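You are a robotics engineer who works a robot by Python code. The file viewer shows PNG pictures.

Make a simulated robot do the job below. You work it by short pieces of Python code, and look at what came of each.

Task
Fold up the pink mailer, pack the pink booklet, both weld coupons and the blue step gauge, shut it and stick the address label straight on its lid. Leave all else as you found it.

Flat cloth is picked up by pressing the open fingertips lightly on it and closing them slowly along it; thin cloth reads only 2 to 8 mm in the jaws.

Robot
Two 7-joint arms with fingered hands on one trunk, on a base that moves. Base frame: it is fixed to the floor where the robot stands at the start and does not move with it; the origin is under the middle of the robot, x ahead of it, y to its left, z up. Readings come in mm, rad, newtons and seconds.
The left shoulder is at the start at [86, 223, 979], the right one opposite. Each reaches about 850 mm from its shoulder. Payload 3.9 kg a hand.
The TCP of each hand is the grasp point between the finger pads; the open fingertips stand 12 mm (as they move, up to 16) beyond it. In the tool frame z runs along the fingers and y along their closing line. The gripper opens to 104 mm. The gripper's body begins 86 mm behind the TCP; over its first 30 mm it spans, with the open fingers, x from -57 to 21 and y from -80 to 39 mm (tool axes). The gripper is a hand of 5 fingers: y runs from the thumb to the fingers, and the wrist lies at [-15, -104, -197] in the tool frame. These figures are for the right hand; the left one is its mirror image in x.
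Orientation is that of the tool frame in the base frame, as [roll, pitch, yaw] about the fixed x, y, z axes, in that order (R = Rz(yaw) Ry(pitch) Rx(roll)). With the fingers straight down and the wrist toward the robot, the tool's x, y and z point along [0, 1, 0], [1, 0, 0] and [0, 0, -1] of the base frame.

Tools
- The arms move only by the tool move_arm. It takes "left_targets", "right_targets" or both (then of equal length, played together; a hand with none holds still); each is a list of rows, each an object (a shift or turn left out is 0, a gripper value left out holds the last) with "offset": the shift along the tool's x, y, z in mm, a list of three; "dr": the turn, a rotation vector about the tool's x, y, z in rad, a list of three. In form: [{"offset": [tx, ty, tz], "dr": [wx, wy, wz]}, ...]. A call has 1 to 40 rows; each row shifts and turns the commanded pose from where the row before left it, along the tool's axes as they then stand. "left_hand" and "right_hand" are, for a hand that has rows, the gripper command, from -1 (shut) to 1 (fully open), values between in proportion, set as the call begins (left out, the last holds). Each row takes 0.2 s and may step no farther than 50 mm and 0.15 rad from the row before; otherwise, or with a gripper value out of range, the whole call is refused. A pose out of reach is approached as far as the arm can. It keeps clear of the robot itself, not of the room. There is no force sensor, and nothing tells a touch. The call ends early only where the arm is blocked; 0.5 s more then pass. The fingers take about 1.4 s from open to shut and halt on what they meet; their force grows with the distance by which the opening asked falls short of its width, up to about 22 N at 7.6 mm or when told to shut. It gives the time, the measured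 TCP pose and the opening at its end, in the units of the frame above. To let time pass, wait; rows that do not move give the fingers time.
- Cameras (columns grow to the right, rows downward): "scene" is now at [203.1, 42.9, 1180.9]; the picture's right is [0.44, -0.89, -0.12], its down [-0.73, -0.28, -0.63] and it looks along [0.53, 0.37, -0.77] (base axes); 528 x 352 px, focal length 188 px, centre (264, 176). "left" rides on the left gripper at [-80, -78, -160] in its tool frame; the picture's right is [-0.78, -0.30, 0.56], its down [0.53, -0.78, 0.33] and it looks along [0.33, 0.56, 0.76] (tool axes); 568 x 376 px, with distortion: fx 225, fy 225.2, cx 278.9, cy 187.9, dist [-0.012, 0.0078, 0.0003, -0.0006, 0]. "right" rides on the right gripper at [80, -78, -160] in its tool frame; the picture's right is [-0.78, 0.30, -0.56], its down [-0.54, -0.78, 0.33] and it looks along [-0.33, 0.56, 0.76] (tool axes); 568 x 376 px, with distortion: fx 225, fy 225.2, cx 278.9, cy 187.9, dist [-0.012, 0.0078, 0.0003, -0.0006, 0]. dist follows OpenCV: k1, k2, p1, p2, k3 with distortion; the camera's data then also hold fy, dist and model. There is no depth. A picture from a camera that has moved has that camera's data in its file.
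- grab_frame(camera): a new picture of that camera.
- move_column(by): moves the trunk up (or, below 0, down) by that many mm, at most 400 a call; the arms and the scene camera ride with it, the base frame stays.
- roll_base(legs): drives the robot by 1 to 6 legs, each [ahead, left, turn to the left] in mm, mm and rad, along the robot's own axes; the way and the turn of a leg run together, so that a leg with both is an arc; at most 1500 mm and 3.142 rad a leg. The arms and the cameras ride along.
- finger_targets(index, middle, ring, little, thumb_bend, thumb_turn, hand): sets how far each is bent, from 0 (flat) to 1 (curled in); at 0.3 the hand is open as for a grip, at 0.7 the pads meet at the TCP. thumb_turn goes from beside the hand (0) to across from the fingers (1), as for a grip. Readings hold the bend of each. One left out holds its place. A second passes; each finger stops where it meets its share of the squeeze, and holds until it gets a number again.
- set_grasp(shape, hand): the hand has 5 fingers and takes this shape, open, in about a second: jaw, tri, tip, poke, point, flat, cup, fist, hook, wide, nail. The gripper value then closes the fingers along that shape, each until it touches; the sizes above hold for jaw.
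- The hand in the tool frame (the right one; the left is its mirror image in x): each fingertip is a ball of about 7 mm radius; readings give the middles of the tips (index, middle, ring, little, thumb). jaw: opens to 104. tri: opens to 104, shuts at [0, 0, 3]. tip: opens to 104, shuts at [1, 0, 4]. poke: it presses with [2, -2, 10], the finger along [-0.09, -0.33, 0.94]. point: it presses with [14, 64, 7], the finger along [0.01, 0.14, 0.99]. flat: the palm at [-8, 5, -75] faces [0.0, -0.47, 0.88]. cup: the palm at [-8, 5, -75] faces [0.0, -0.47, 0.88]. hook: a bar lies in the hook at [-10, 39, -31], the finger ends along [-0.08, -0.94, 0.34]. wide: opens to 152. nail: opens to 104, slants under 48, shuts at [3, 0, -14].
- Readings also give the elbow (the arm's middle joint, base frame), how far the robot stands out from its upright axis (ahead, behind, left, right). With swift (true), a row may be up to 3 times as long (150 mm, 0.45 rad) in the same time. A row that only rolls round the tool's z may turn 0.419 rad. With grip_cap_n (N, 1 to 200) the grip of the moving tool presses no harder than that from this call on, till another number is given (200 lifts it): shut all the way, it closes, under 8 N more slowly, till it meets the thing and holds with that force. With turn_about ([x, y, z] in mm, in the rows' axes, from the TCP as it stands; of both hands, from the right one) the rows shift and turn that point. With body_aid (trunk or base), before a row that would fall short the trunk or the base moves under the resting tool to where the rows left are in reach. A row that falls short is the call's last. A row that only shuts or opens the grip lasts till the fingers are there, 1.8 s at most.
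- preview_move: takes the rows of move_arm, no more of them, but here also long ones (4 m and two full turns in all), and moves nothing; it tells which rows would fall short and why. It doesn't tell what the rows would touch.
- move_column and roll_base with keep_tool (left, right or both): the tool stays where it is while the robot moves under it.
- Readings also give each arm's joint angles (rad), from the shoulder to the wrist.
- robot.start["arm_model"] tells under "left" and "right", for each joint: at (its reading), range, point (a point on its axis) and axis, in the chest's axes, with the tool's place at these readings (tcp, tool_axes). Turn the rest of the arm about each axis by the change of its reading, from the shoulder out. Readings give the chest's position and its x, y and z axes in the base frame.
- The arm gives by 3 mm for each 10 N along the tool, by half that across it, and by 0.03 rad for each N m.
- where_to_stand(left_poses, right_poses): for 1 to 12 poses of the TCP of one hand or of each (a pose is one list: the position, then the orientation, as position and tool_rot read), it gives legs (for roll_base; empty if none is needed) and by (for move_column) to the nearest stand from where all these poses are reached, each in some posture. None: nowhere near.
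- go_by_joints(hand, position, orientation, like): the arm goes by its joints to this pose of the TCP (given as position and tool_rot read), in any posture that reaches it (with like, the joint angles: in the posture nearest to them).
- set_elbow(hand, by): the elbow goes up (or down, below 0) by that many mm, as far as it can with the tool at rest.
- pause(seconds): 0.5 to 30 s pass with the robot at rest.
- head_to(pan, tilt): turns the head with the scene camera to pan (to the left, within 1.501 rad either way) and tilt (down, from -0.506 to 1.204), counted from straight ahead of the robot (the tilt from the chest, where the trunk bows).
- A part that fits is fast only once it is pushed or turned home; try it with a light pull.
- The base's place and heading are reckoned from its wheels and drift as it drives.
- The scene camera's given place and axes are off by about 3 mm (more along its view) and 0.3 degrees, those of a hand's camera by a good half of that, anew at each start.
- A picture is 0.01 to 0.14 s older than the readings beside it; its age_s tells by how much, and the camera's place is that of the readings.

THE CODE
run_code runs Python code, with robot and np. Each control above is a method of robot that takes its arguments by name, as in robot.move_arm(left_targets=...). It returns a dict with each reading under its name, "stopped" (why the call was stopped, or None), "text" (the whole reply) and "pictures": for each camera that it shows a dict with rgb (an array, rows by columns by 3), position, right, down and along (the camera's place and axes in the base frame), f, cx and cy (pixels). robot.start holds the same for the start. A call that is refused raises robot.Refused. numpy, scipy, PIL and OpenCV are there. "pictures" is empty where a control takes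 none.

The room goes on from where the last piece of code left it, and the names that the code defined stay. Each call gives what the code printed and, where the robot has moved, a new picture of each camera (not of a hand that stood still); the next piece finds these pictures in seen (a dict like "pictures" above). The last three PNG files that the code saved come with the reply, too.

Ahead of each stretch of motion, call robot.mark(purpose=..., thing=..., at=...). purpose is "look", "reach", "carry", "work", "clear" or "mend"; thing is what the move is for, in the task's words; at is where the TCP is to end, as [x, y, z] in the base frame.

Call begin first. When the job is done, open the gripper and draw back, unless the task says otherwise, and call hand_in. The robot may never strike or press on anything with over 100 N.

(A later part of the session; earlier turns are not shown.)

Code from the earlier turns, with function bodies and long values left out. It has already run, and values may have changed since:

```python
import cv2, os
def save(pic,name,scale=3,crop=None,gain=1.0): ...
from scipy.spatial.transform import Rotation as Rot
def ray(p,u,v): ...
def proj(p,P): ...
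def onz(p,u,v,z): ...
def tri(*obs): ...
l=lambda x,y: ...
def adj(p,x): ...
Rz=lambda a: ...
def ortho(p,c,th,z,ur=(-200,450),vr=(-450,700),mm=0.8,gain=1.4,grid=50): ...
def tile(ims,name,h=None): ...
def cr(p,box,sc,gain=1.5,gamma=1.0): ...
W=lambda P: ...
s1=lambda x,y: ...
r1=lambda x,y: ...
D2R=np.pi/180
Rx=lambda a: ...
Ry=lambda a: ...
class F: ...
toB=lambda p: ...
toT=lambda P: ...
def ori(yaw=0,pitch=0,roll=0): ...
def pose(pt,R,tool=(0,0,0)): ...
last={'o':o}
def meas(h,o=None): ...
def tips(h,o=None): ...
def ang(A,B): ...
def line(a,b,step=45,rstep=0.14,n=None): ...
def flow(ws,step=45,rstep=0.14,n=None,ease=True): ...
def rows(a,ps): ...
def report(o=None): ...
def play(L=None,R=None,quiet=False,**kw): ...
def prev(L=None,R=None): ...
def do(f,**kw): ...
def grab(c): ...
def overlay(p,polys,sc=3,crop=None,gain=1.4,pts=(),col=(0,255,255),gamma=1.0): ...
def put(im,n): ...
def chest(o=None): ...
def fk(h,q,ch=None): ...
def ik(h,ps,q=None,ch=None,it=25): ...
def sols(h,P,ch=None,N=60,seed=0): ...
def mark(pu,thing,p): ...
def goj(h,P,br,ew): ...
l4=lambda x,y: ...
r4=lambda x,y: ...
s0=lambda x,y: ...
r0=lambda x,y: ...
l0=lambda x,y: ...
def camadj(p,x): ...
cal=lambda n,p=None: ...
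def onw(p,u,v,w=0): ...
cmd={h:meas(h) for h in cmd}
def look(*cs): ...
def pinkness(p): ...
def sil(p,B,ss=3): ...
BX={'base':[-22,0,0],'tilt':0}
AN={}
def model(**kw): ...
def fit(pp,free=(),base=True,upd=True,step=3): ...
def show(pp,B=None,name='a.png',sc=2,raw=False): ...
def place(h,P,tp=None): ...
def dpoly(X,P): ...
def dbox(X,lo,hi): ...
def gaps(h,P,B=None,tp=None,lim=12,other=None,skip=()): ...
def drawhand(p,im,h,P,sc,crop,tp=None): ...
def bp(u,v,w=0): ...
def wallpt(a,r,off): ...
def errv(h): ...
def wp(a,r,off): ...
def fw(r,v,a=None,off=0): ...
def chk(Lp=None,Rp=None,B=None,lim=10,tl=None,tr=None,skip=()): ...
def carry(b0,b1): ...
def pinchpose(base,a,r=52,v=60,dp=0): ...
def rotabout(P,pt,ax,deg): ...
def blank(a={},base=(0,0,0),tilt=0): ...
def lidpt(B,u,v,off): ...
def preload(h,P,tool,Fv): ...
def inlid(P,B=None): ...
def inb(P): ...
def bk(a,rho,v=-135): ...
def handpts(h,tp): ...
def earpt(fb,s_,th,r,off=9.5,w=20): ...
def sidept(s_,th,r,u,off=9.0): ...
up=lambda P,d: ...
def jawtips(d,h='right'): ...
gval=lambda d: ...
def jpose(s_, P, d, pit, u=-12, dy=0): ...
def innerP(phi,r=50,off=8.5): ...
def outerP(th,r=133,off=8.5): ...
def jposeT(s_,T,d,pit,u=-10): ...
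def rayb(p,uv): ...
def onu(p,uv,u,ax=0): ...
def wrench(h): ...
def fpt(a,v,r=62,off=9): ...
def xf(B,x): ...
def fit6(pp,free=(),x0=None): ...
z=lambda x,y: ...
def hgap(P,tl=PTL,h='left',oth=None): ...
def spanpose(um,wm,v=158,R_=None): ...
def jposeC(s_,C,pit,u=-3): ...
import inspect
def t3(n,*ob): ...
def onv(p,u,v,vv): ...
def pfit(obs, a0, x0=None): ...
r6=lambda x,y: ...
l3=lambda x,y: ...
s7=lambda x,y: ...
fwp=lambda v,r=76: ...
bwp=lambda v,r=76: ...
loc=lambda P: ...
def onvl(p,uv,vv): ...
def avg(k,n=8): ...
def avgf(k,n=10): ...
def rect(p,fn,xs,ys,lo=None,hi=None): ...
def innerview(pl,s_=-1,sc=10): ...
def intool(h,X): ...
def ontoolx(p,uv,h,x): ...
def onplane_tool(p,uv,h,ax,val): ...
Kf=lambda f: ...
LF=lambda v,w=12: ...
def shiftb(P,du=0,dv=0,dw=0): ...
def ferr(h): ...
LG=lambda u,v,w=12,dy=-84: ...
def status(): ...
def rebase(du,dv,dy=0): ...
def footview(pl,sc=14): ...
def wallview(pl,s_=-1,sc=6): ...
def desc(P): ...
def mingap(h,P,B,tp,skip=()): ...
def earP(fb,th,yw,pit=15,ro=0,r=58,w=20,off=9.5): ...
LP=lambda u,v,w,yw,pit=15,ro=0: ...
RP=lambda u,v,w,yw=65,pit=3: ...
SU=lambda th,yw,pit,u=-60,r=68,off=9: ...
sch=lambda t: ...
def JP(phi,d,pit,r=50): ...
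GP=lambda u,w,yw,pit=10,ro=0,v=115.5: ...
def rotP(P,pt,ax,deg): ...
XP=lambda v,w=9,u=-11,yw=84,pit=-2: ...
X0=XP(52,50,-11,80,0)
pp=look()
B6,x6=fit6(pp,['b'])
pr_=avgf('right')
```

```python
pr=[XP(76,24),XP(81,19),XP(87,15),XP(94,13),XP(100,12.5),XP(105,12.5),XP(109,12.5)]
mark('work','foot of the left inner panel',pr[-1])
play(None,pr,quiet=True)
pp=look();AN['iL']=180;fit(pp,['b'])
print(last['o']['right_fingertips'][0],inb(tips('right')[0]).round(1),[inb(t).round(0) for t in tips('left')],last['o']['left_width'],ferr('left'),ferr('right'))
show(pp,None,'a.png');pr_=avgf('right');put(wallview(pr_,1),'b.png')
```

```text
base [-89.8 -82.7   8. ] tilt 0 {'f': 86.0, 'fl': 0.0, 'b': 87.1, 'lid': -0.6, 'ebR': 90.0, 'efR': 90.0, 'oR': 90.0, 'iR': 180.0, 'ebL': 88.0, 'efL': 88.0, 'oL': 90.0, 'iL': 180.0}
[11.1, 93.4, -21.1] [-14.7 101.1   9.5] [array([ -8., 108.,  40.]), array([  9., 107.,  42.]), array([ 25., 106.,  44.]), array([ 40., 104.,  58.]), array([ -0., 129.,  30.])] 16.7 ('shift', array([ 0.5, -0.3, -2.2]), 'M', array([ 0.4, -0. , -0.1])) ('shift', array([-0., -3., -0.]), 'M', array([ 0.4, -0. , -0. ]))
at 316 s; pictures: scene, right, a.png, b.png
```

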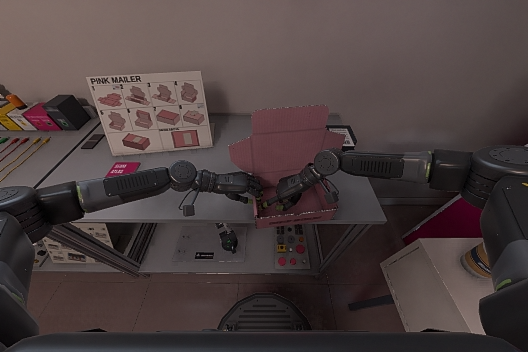

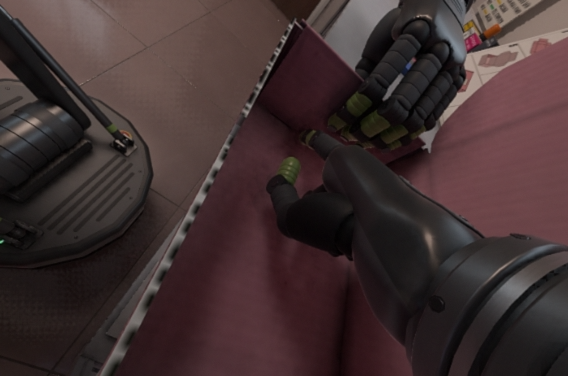

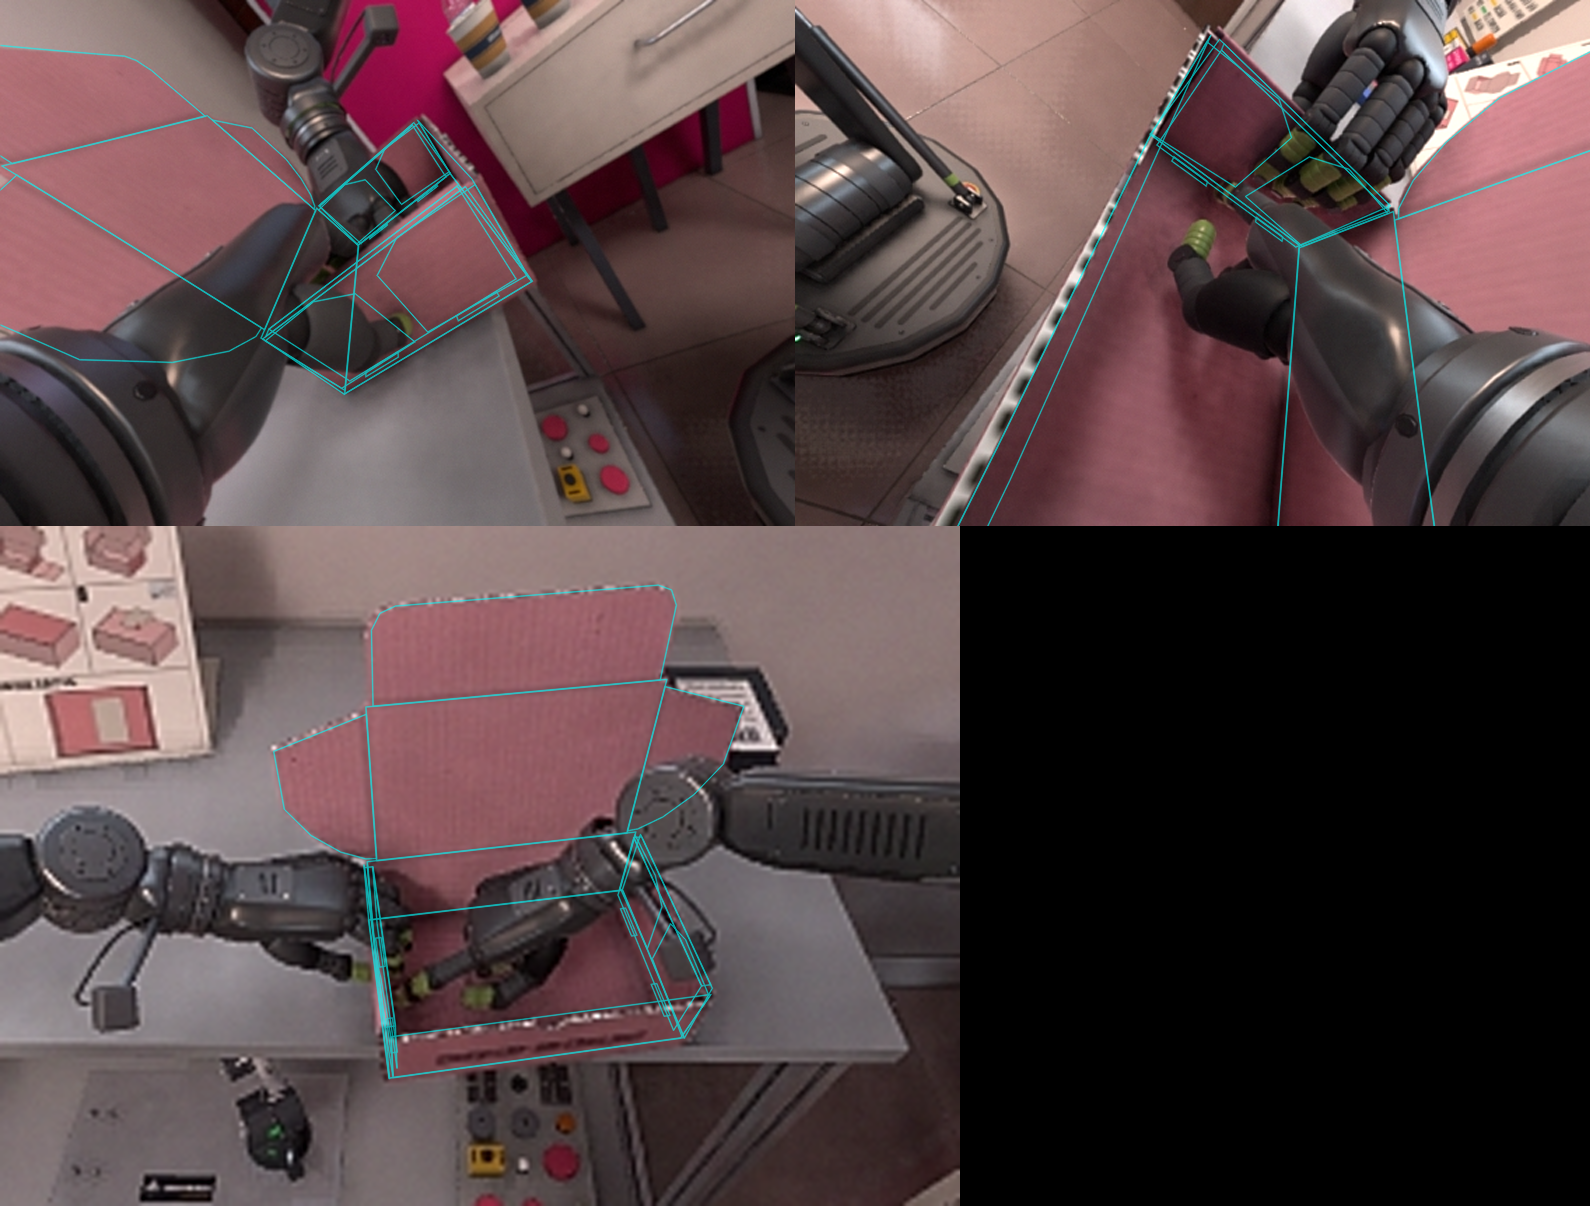

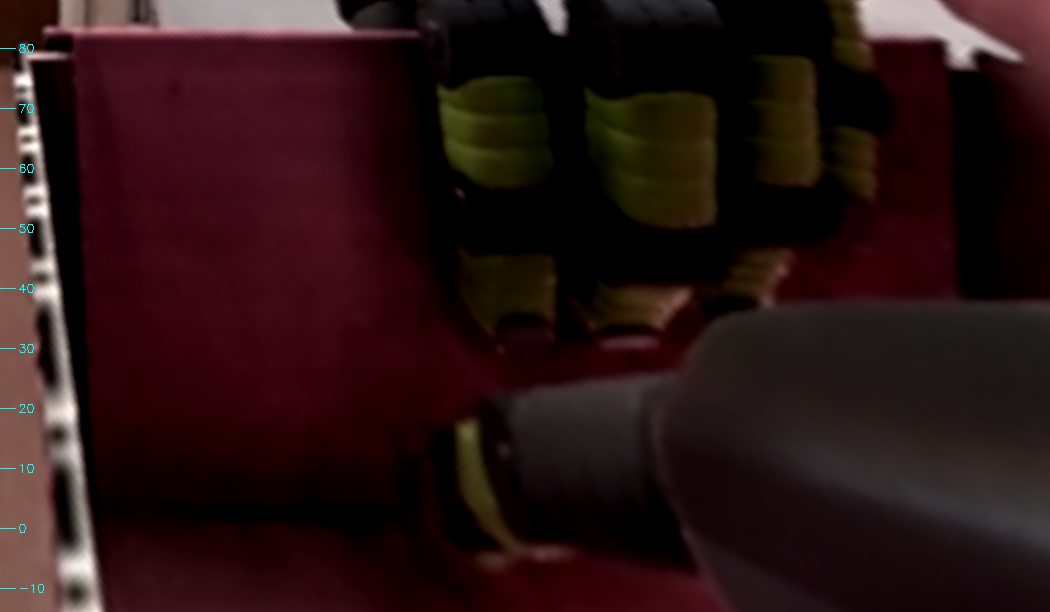

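```python
c0=cmd['right'];play(None,line(c0,shiftb(c0,0,7,0),n=2),quiet=True)
pp=look();fit(pp,['b'])
print(last['o']['right_fingertips'][0],inb(tips('right')[0]).round(1),[inb(t).round(1) for t in tips('left')],last['o']['left_width'],ferr('left'),ferr('right'))
pr2=avgf('right')
def wallview(pl,s_=-1,sc=6,lo=10,hi=110):
    xs=np.arange(85,-90,-1/sc) if s_<0 else np.arange(-90,85,1/sc);ys=np.arange(88,-14,-1/sc)
    im=np.ascontiguousarray(rect(pl,lambda a,b:np.c_[a,np.full_like(a,s_*112.),b],xs,ys,lo,hi))
    for w in range(-10,90,10):
        y=int((88-w)*sc);cv2.line(im,(0,y),(15,y),(0,255,255),1);cv2.putText(im,str(w),(18,y+4),0,0.4,(0,255,255))
    return im
put(np.vstack([wallview(pr_,1,lo=10,hi=70),wallview(pr2,1,lo=10,hi=70)]),'b.png')
```

```text
base [-94.5 -79.1   6.4] tilt 0 {'f': 86.0, 'fl': 0.0, 'b': 86.4, 'lid': -0.6, 'ebR': 90.0, 'efR': 90.0, 'oR': 90.0, 'iR': 180.0, 'ebL': 88.0, 'efL': 88.0, 'oL': 90.0, 'iL': 180.0}
[11.9, 93.4, -22.6] [-14.9 103.1   9.5] [array([ -5.4, 107. ,  38.1]), array([ 11.5, 105. ,  38.7]), array([ 26.8, 104.9,  42.6]), array([ 42.8, 102.5,  55.9]), array([  0.6, 124.8,  29.4])] 14.5 ('shift', array([ 1.4,  0.6, -3.2]), 'M', array([ 0.6,  0. , -0.1])) ('shift', array([-0.8, -3.6, -1.2]), 'M', array([ 0.3,  0. , -0.1]))
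at 317 s; pictures: scene, right, b.png
```

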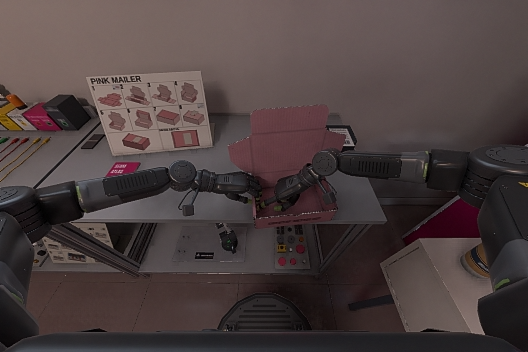

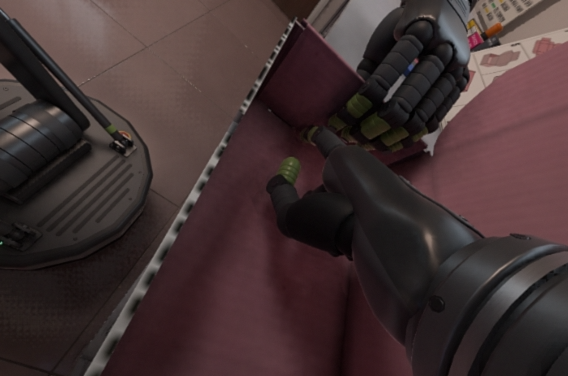

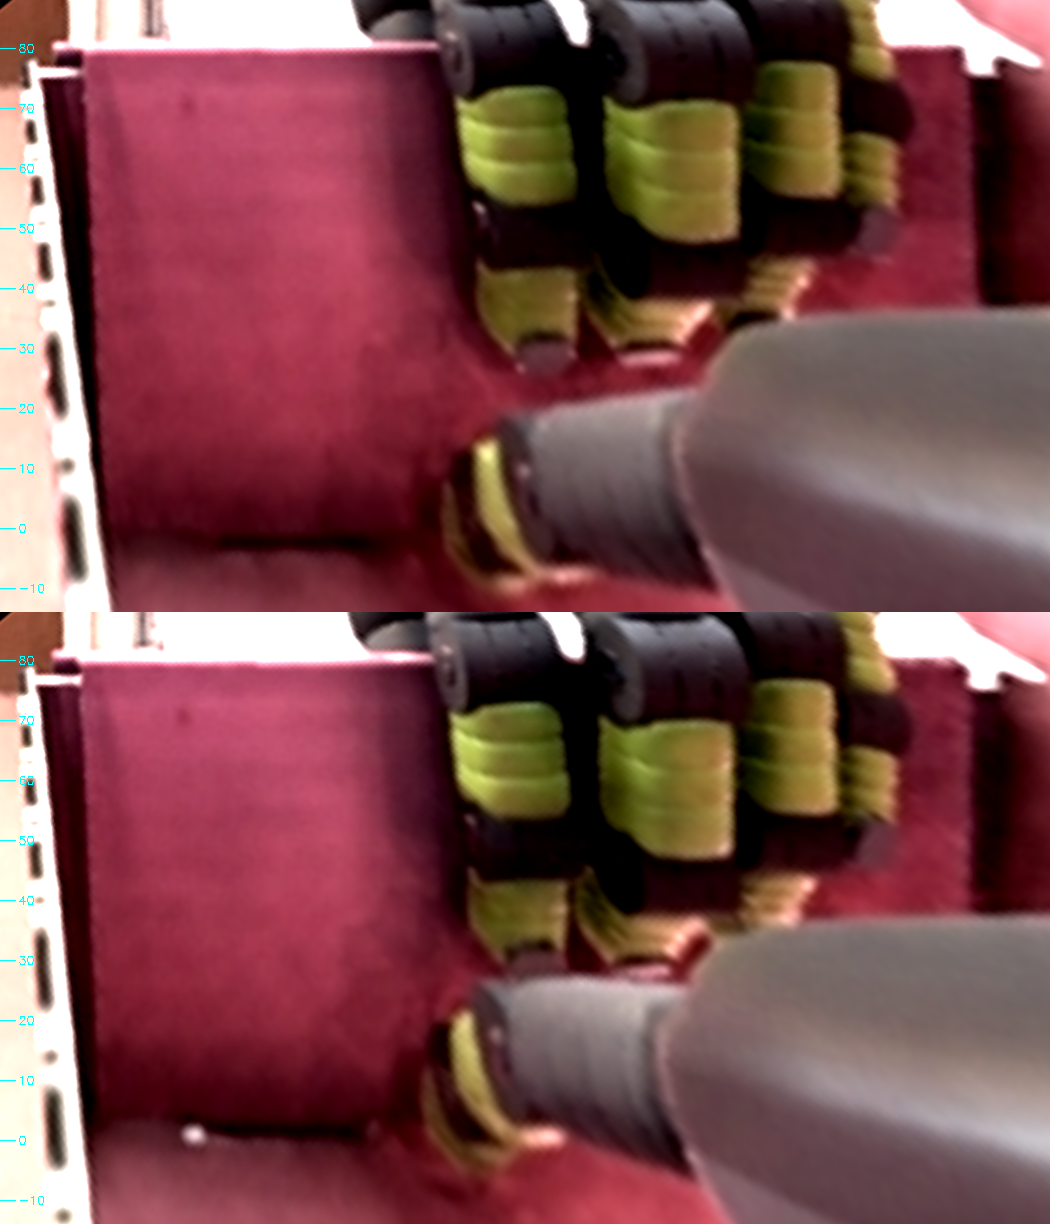

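```python
o=last['o'];print([k for k in o if k not in('pictures','text')])
for k in o:
    if 'chest' in k or 'stand' in k or 'column' in k or 'travel' in k or 'robot' in k or 'trunk' in k: print(k,o[k],'| start',robot.start.get(k))
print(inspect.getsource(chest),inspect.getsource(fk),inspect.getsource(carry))
def wts(L=None,R=None):
    f=lambda P:list(map(float,np.r_[toB(P[0]).ravel(),Rot.from_matrix(F.R@P[1]).as_euler('xyz')]))
    a={}
    if L: a['left_poses']=[f(P) for P in L]
    if R: a['right_poses']=[f(P) for P in R]
    o=robot.where_to_stand(**a);return o['text']
for yw,ro in((90,0),(90,25),(90,40),(0,0)):
    print('R',yw,ro,wts(R=[pose((351,-228,5),ori(yw,0,0)@Ry(ro*D2R),(0,0,4))]),(ori(yw)@Ry(ro*D2R)@np.array([-15,-104,-197])).round(0))
for yw,ro in((-90,0),(-90,-25),(-90,-40),(0,0)):
    print('L',yw,ro,wts(L=[pose((246,786,5),ori(yw,0,0)@Ry(ro*D2R),(0,0,4))]),(ori(yw)@Ry(ro*D2R)@np.array([15,-104,-197])).round(0))
```

```text
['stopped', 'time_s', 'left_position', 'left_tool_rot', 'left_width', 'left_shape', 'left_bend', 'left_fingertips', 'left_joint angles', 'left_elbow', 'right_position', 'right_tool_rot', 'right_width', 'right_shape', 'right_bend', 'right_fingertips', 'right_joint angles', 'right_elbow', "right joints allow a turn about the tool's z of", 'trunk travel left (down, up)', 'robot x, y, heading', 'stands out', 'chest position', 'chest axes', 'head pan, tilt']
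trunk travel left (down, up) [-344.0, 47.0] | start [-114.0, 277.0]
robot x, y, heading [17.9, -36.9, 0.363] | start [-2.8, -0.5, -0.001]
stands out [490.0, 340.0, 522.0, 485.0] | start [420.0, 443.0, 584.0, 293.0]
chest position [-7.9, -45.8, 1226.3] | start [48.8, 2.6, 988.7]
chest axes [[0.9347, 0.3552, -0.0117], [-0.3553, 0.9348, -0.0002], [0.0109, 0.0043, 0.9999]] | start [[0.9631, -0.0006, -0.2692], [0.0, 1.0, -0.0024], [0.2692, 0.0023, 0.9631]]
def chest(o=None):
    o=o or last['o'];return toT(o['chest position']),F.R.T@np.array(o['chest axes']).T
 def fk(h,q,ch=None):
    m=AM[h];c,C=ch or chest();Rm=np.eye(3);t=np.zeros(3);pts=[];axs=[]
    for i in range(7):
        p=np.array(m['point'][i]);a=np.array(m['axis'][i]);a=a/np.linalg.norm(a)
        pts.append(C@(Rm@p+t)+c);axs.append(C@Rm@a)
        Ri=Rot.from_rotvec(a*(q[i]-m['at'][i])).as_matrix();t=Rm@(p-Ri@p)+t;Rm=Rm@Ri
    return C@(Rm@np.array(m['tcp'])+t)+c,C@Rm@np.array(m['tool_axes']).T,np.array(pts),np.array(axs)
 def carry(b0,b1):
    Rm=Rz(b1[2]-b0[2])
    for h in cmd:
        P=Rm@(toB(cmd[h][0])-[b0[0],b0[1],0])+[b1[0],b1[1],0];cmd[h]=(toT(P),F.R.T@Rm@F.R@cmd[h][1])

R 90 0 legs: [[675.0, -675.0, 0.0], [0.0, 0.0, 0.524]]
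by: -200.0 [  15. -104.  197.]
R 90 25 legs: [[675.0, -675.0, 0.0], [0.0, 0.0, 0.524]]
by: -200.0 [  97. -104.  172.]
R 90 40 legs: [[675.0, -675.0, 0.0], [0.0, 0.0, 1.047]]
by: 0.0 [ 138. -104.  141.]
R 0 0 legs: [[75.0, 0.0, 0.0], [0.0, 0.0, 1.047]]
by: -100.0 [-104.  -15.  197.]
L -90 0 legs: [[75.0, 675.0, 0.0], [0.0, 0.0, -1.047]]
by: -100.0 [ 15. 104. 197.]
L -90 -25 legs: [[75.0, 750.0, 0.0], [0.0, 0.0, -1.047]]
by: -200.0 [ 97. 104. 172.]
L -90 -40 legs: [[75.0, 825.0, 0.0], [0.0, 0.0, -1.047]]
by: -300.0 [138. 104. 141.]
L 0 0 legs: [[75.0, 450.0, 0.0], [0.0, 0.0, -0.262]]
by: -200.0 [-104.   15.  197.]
at 317 s; pictures: scene
```

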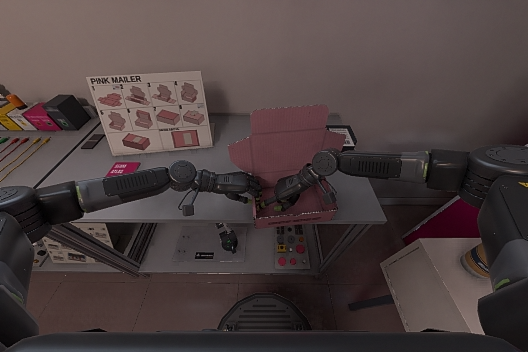

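```python
by=BX['base'][2];TR=np.array(last['o']['right_fingertips'])
c0=cmd['right'];RPK=pose((-215,-235,150),ori(50,10))
pr=flow([c0,XP(80,24),XP(45,85,-15,78),pose((-150,-150,112),ori(62,5)),RPK],step=42)
chk(None,pr[1:],model(),8,tr=TR)
def moveby(P,b0,b1):
    Rm=Rz((b1[2]-b0[2])*D2R);return (Rm@(P[0]-[b0[0],b0[1],0])+[b1[0],b1[1],0],Rm@P[1])
b0=list(BX['base']);b1=[-50,35,0.]
piv=(tips('left')[4]+tips('left')[0])/2;ax=Rz(by*D2R)@np.array([1,0,0.])
Lz=rotP(cmd['left'],piv,ax,10);Lz=up(Lz,-2)
Lend=moveby(Lz,b0,b1);pl_=flow([cmd['left'],Lend],step=22)
o=prev([cmd['left']]*4+pl_,pr);print(len(pr),len(pl_))
if 'short' not in o['text']:
    mark('clear','pink mailer',RPK);play(None,pr[:5],quiet=True)
    mark('carry','pink mailer, onto the table',Lend);play(pl_,pr[5:])
pp=look();BX['base']=b1;fit(pp,['b']);print([inb(t).round(1) for t in tips('left')],ferr('left'));show(pp,None,'a.png')
```

```text
every row is in reach
left fingertips at the last pose, as now bent (base frame): [[396.0, 251.0, 921.0], [412.0, 256.0, 922.0], [427.0, 261.0, 925.0], [443.0, 262.0, 938.0], [394.0, 272.0, 915.0]]
right fingertips at the last pose, as now bent (base frame): [[400.0, -68.0, 1070.0], [387.0, -174.0, 1086.0], [400.0, -183.0, 1090.0], [410.0, -187.0, 1095.0], [371.0, -120.0, 1072.0]]
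11 8
left tcp [-52.5 155.2  34.1] err [-1.9 -2.3 -0.6] rot err 0.002 w 13.3 elbow [-286.7  460.5  275.2] q [1.251, 0.866, -1.569, 1.438, 2.393, -0.935, -1.463]
right tcp [-214.3 -238.3  148.8] err [ 0.7 -3.3 -1.2] rot err 0.010 w 47.3 elbow [-526.7 -548.6  337.2] q [1.782, 1.7, -1.864, 2.45, 1.625, -0.712, -0.19]
t 321.6 stopped None ["left joints allow a turn about the tool's z of: [2.094, -0.698]", "right joints allow a turn about the tool's z of: [0.175, -3.491]"]
base [-37.7  25.8   8. ] tilt 0 {'f': 86.0, 'fl': 0.0, 'b': 86.3, 'lid': -0.6, 'ebR': 90.0, 'efR': 90.0, 'oR': 90.0, 'iR': 180.0, 'ebL': 88.0, 'efL': 88.0, 'oL': 90.0, 'iL': 180.0}
[array([ -6.4, 111.3,  37.1]), array([ 11.4, 110.1,  38.6]), array([ 27.7, 109.2,  39.9]), array([ 41.5, 107.1,  52.4]), array([  2.2, 130.2,  32.4])] ('shift', array([-2.2, -2. , -0.6]), 'M', array([ 0. , -0.1,  0. ]))
at 322 s; pictures: scene, right, left, a.png
```

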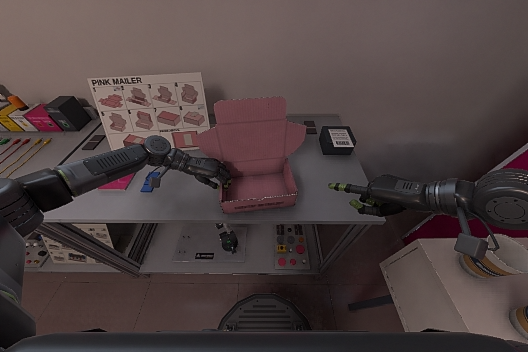

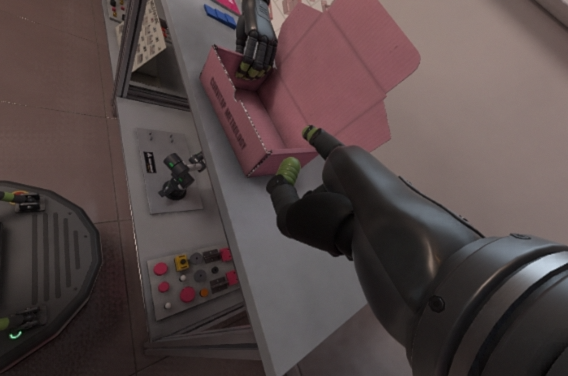

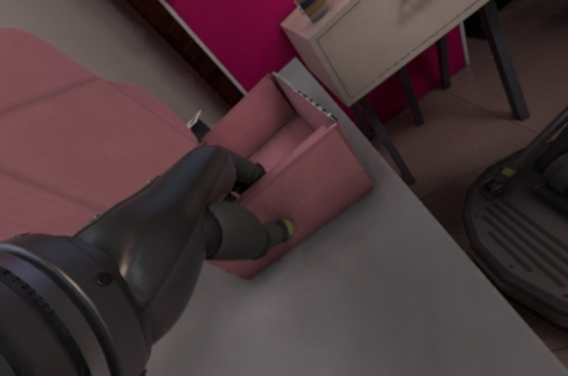

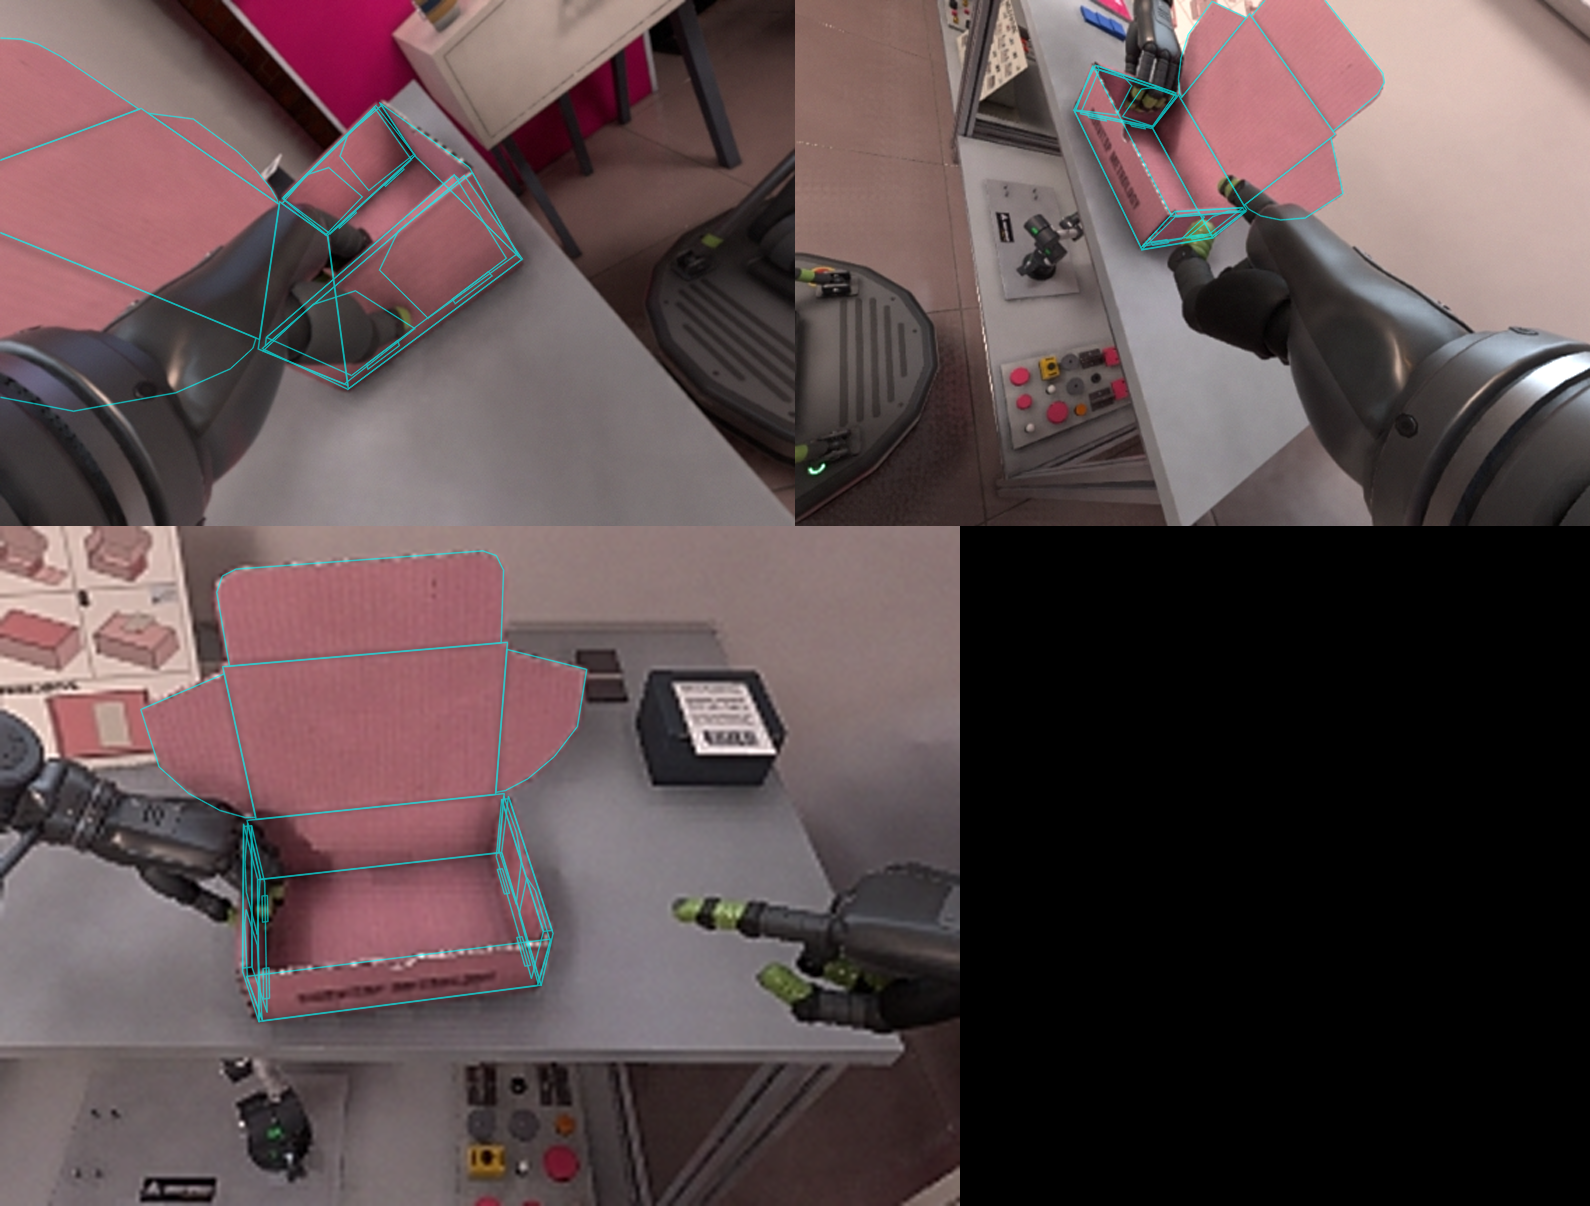

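```python
by=BX['base'][2];c0=cmd['left']
LH=pose((-150,335,135),ori(-65,0))
w1=(c0[0]+[-4,4,62],ori(-86,14));w2=pose((-85,205,125),ori(-76,8))
pl_=flow([c0,w1,w2,LH],step=42)
chk(pl_,None,model(),6,tl=jawtips(60,'left'))
RPK=pose((-250,-255,150),ori(48,8))
o=prev(pl_,flow([cmd['right'],RPK],n=4))
mark('clear','left wall of the pink mailer',LH)
play([c0],None,left_hand=gval(62),quiet=True)
print([inb(t).round(0) for t in tips('left')])
play(pl_,flow([cmd['right'],RPK],n=4))
pp=look();fit(pp,['b']);show(pp,None,'a.png')
```

```text
0 ['L:sL-i3 2', 'L:iL-i3 1']
right hand would fall short: row 4 (row 4: joint 4 at its end (1 is at the shoulder); short by 6.0 mm and 0.017 rad; the last pose is in reach with the trunk moved by -150.0 mm; with body_aid the robot looks for a place from which the rows are in reach)
left fingertips at the last pose, as now bent (base frame): [[249.0, 381.0, 1015.0], [260.0, 395.0, 1016.0], [270.0, 407.0, 1019.0], [283.0, 415.0, 1030.0], [238.0, 399.0, 1015.0]]
right fingertips at the last pose, as now bent (base frame): [[379.0, -97.0, 1069.0], [361.0, -204.0, 1086.0], [374.0, -213.0, 1091.0], [384.0, -217.0, 1096.0], [348.0, -150.0, 1071.0]]
[array([ -8., 100.,  40.]), array([ 9., 95., 40.]), array([25., 96., 44.]), array([42., 95., 56.]), array([  7., 157.,  21.])]
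!! llow a turn about the tool's z of: [2.618, -3.142]
right joints allow a turn about the tool's z of: [0.0, -3.665]
trunk travel left (down, up): [-344.0, 47.0]
robot x, y, heading: [17.9, -36.9, 0.363]
stands out: [497.0, 339.0, 577.0, 615.0]
chest position: [-10.5, -47.1, 1230.0]
chest axes: [[0.9348, 0.3552, -0.0095], [-0.3552, 0.9348, 0.0003], [0.009, 0.0031, 1.0]]
head pan, tilt: [0.002, 0.852]
left tcp [-80.3 198.1 125.5] err [  69.7 -136.9   -9.5] rot err 0.253 w 48.1 elbow [-337.3  510.   341.6] q [1.569, 1.114, -1.689, 1.82, 2.126, -0.843, -0.887]
right tcp [-244.5 -255.2  147.5] err [ 5.5 -0.2 -2.5] rot err 0.014 w 47.3 elbow [-568.8 -539.2  329. ] q [1.775, 1.829, -1.822, 2.508, 1.662, -0.796, -0.236]
t 324.7 stopped None ['right hand out of reach, approached as far as the arm can: row 4 (row 4: joint 4 at its end (1 is at the shoulder); short by 5.0 mm and 0.0 rad)', "left joints allow a turn about the tool's z of: [2.618, -3.142]", "right joints allow a turn about the tool's z of: [0.0, -3.665]"]
base [-38.1  27.2   7.5] tilt 0 {'f': 86.0, 'fl': 0.0, 'b': 85.9, 'lid': -0.6, 'ebR': 90.0, 'efR': 90.0, 'oR': 90.0, 'iR': 180.0, 'ebL': 88.0, 'efL': 88.0, 'oL': 90.0, 'iL': 180.0}
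at 325 s; pictures: scene, right, left, a.png
```

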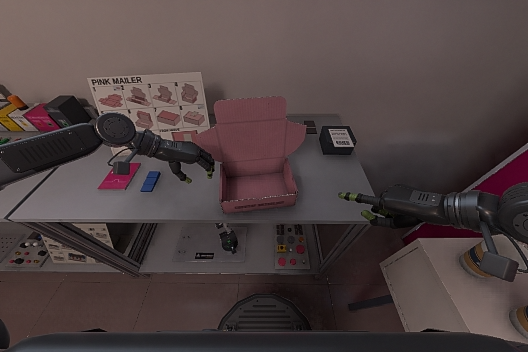

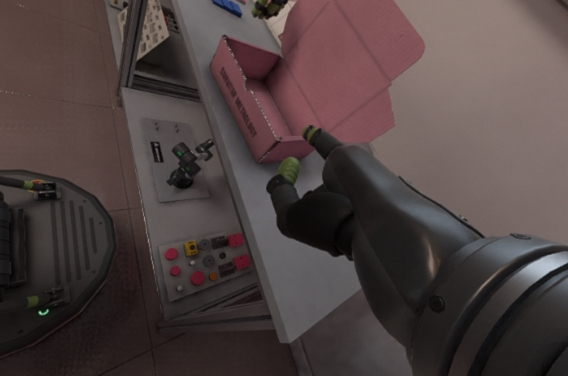

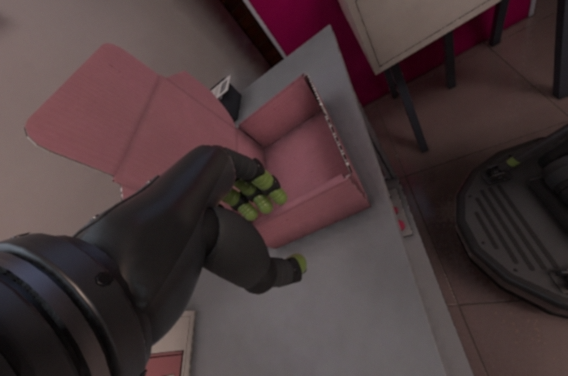

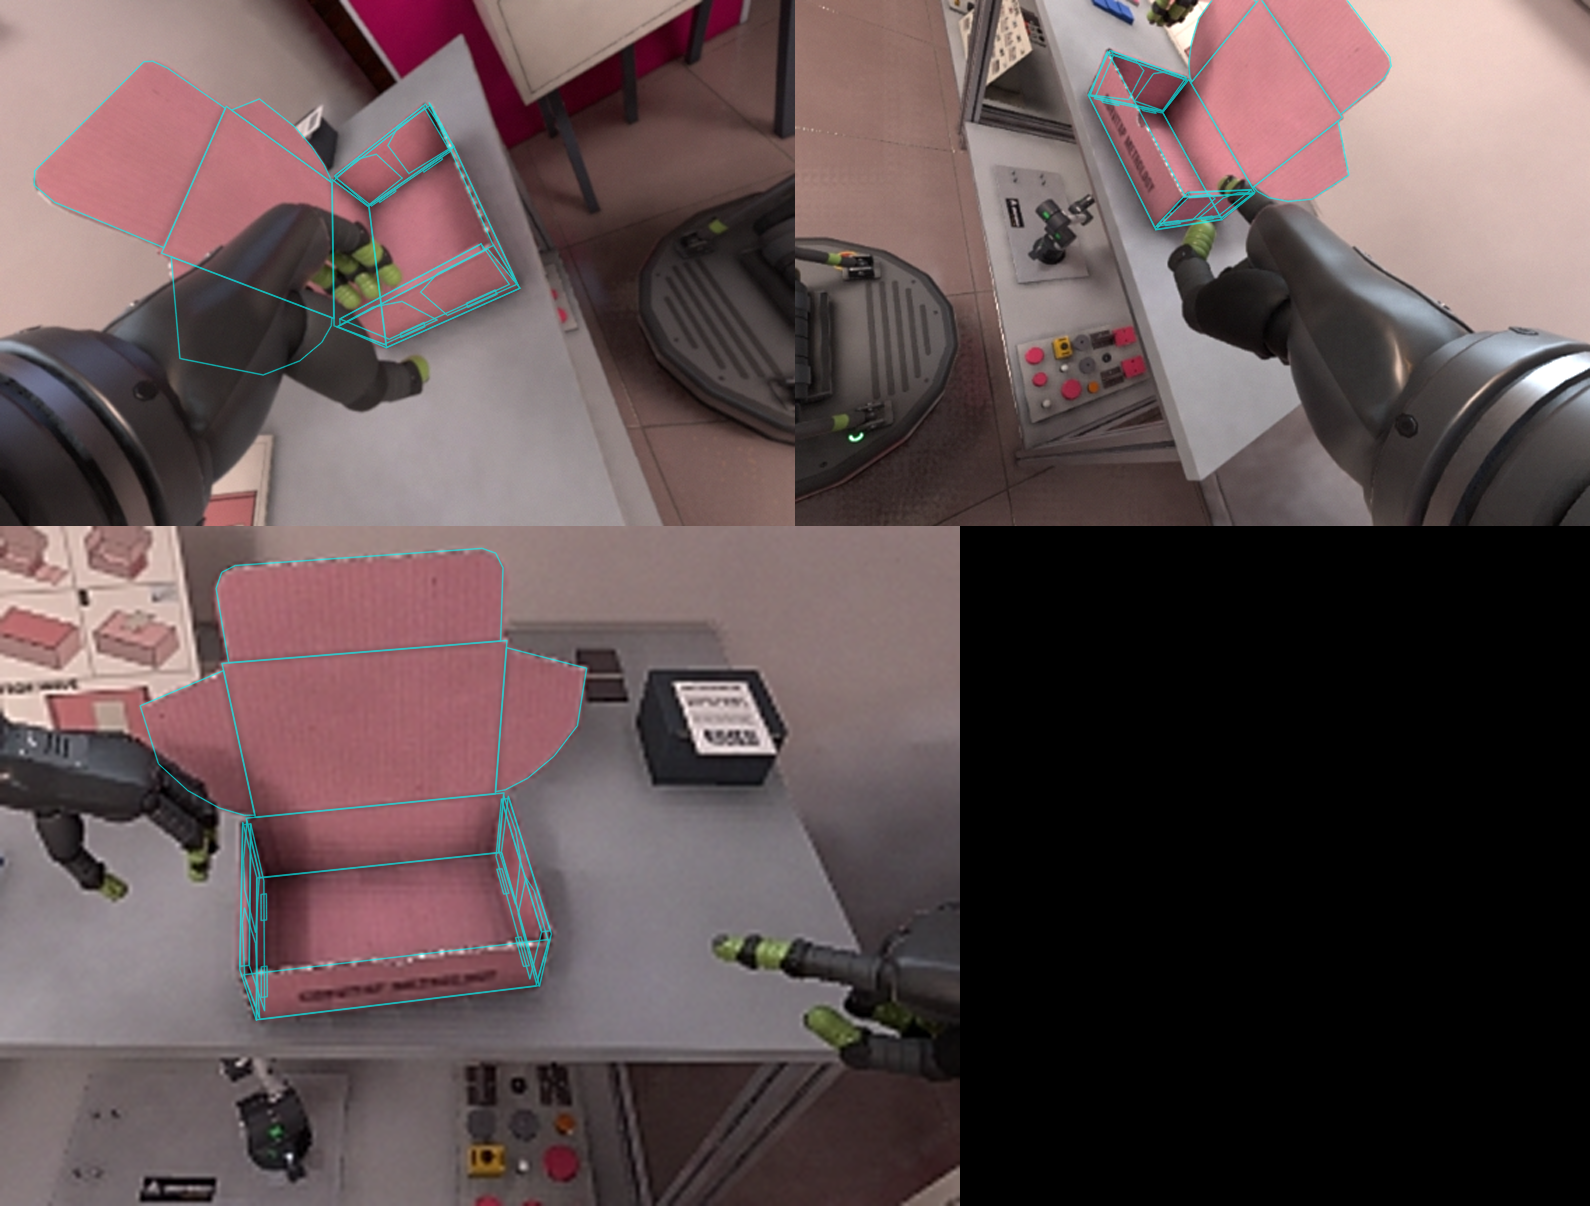

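```python
print([np.round(P[0]) for P in pl_]);cmd['left']=pl_[3];print(meas('left')[0]-cmd['left'][0],ang(meas('left')[1],cmd['left'][1]))
cmd['right']=meas('right')
import re
def play(L=None,R=None,quiet=False,force=False,**kw):
    n=max(len(L or []),len(R or []))
    ps={h:list(x)+[x[-1]]*(n-len(x)) for h,x in(('left',L),('right',R)) if x}
    if not force and n<=40 and 'body_aid' not in kw:
        o=robot.preview_move(**{h+'_targets':rows(cmd[h],ps[h]) for h in ps})
        if 'short' in o['text']: raise RuntimeError('not played: '+o['text'][:400])
    for i in range(0,n,40):
        a=dict(kw)
        for h in ps: a[h+'_targets']=rows(cmd[h],ps[h][i:i+40])
        o=robot.move_arm(**a);last['o']=o
        for h in ps: cmd[h]=ps[h][i:i+40][-1]
        if o['stopped'] or 'short' in o['text']:
            print('!!',o['stopped'],[l for l in o['text'].split('\n') if 'short' in l]);report();raise RuntimeError('ended early')
    if not quiet: report()
    return o
def baseT(o=None):
    b=(o or last['o'])['robot x, y, heading'];p=toT([b[0],b[1],0]);return np.array([p[0],p[1],b[2]/D2R-20.98])
def leg(to):
    b=baseT();th=(to[2]-b[2])*D2R;D=Rz(-b[2]*D2R)@np.array([to[0]-b[0],to[1]-b[1],0]);k=np.sinc(th/2/np.pi);a=Rz(-th/2)@D/k;return [float(a[0]),float(a[1]),float(th)]
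print(baseT(),leg((-428,400,-25)))
S=cal('scene',grab('scene'));put(cr(S,(0,60,240,240),5,1.7),'a.png')
```

```text
[array([-51., 158.,  59.]), array([-54., 160.,  90.]), array([-63., 173., 111.]), array([-83., 202., 124.]), array([-99., 229., 129.]), array([-114.,  257.,  132.]), array([-129.,  287.,  134.]), array([-143.,  318.,  135.]), array([-150.,  335.,  135.])]
[ 2.8 -3.8  1.1] 0.00919516985458732
[-513.9    4.    -0.2] [-2.483028186239417, 408.38469283332586, -0.43316223593017206]
at 325 s; pictures: a.png
```

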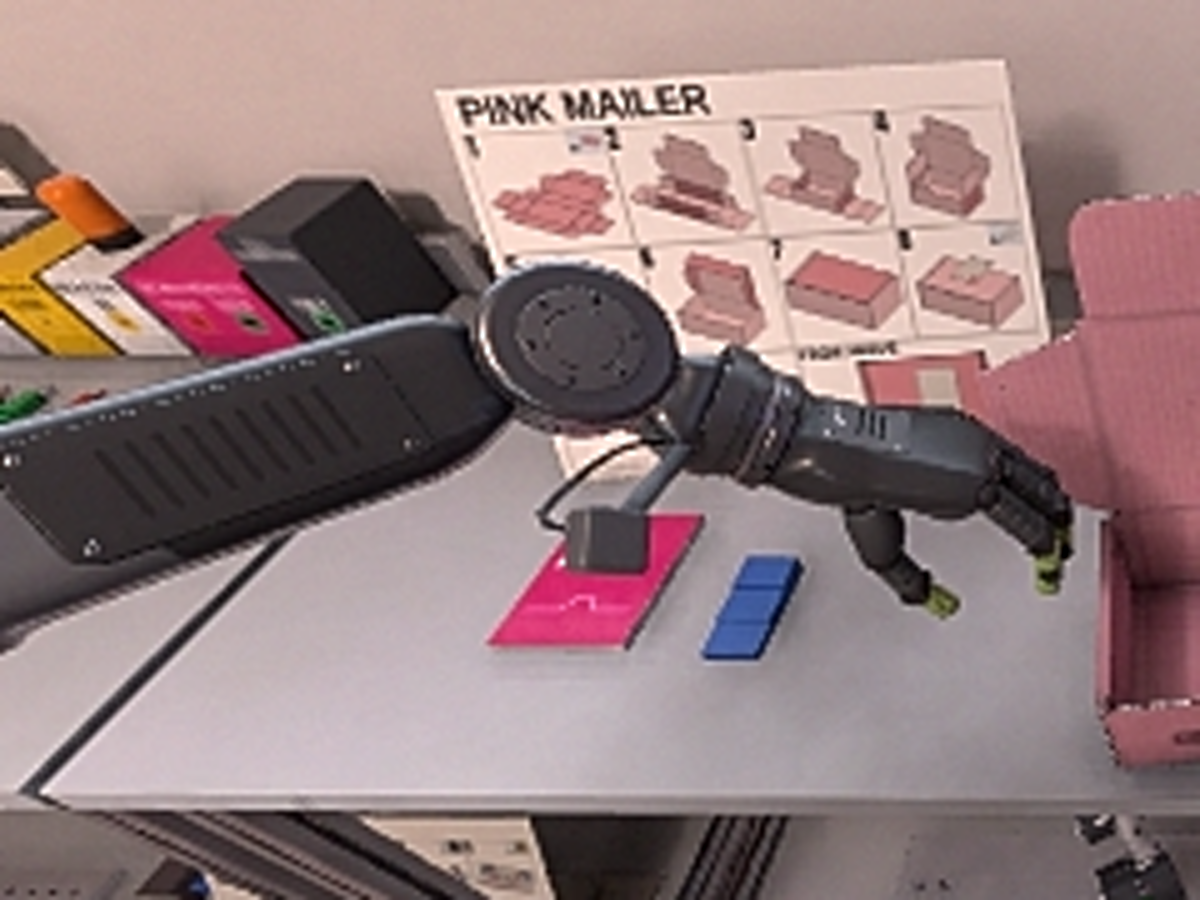

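```python
mark('reach','pink booklet',np.array([37,556,135.]))
play(pl_[4:],None,quiet=True)
do('set_grasp',shape='wide',hand='left')
b0=last['o']['robot x, y, heading'];do('roll_base',legs=[leg((-428,400,-25))]);carry(b0,last['o']['robot x, y, heading'])
report();print(baseT(),last['o']['left_fingertips'])
pp=look();put(cr(pp['scene'],(0,40,528,300),3,1.6),'a.png');put(cr(pp['left'],(100,60,568,376),3,1.6),'b.png')
```

```text
left tcp [ 43.1 543.  133.7] err [ 2.9  1.3 -1.3] rot err 0.005 w 151.8 elbow [-144.6  872.9  350.3] q [1.63, 1.499, -1.684, 1.957, 2.009, -1.026, -0.817]
right tcp [-296.    50.7  148.1] err [2.2 1.7 0.6] rot err 0.006 w 47.3 elbow [-709.4  -70.   325.8] q [1.852, 1.834, -1.901, 2.506, 1.644, -0.81, -0.234]
t 331.0 stopped None []
[-430.5  398.7  -25.6] [[-6.1, 82.0, -15.1], [11.5, 82.5, -12.2], [26.8, 83.3, -17.4], [45.0, 76.3, -35.4], [-0.1, -83.9, -14.7]]
at 331 s; pictures: scene, right, left, a.png, b.png
```

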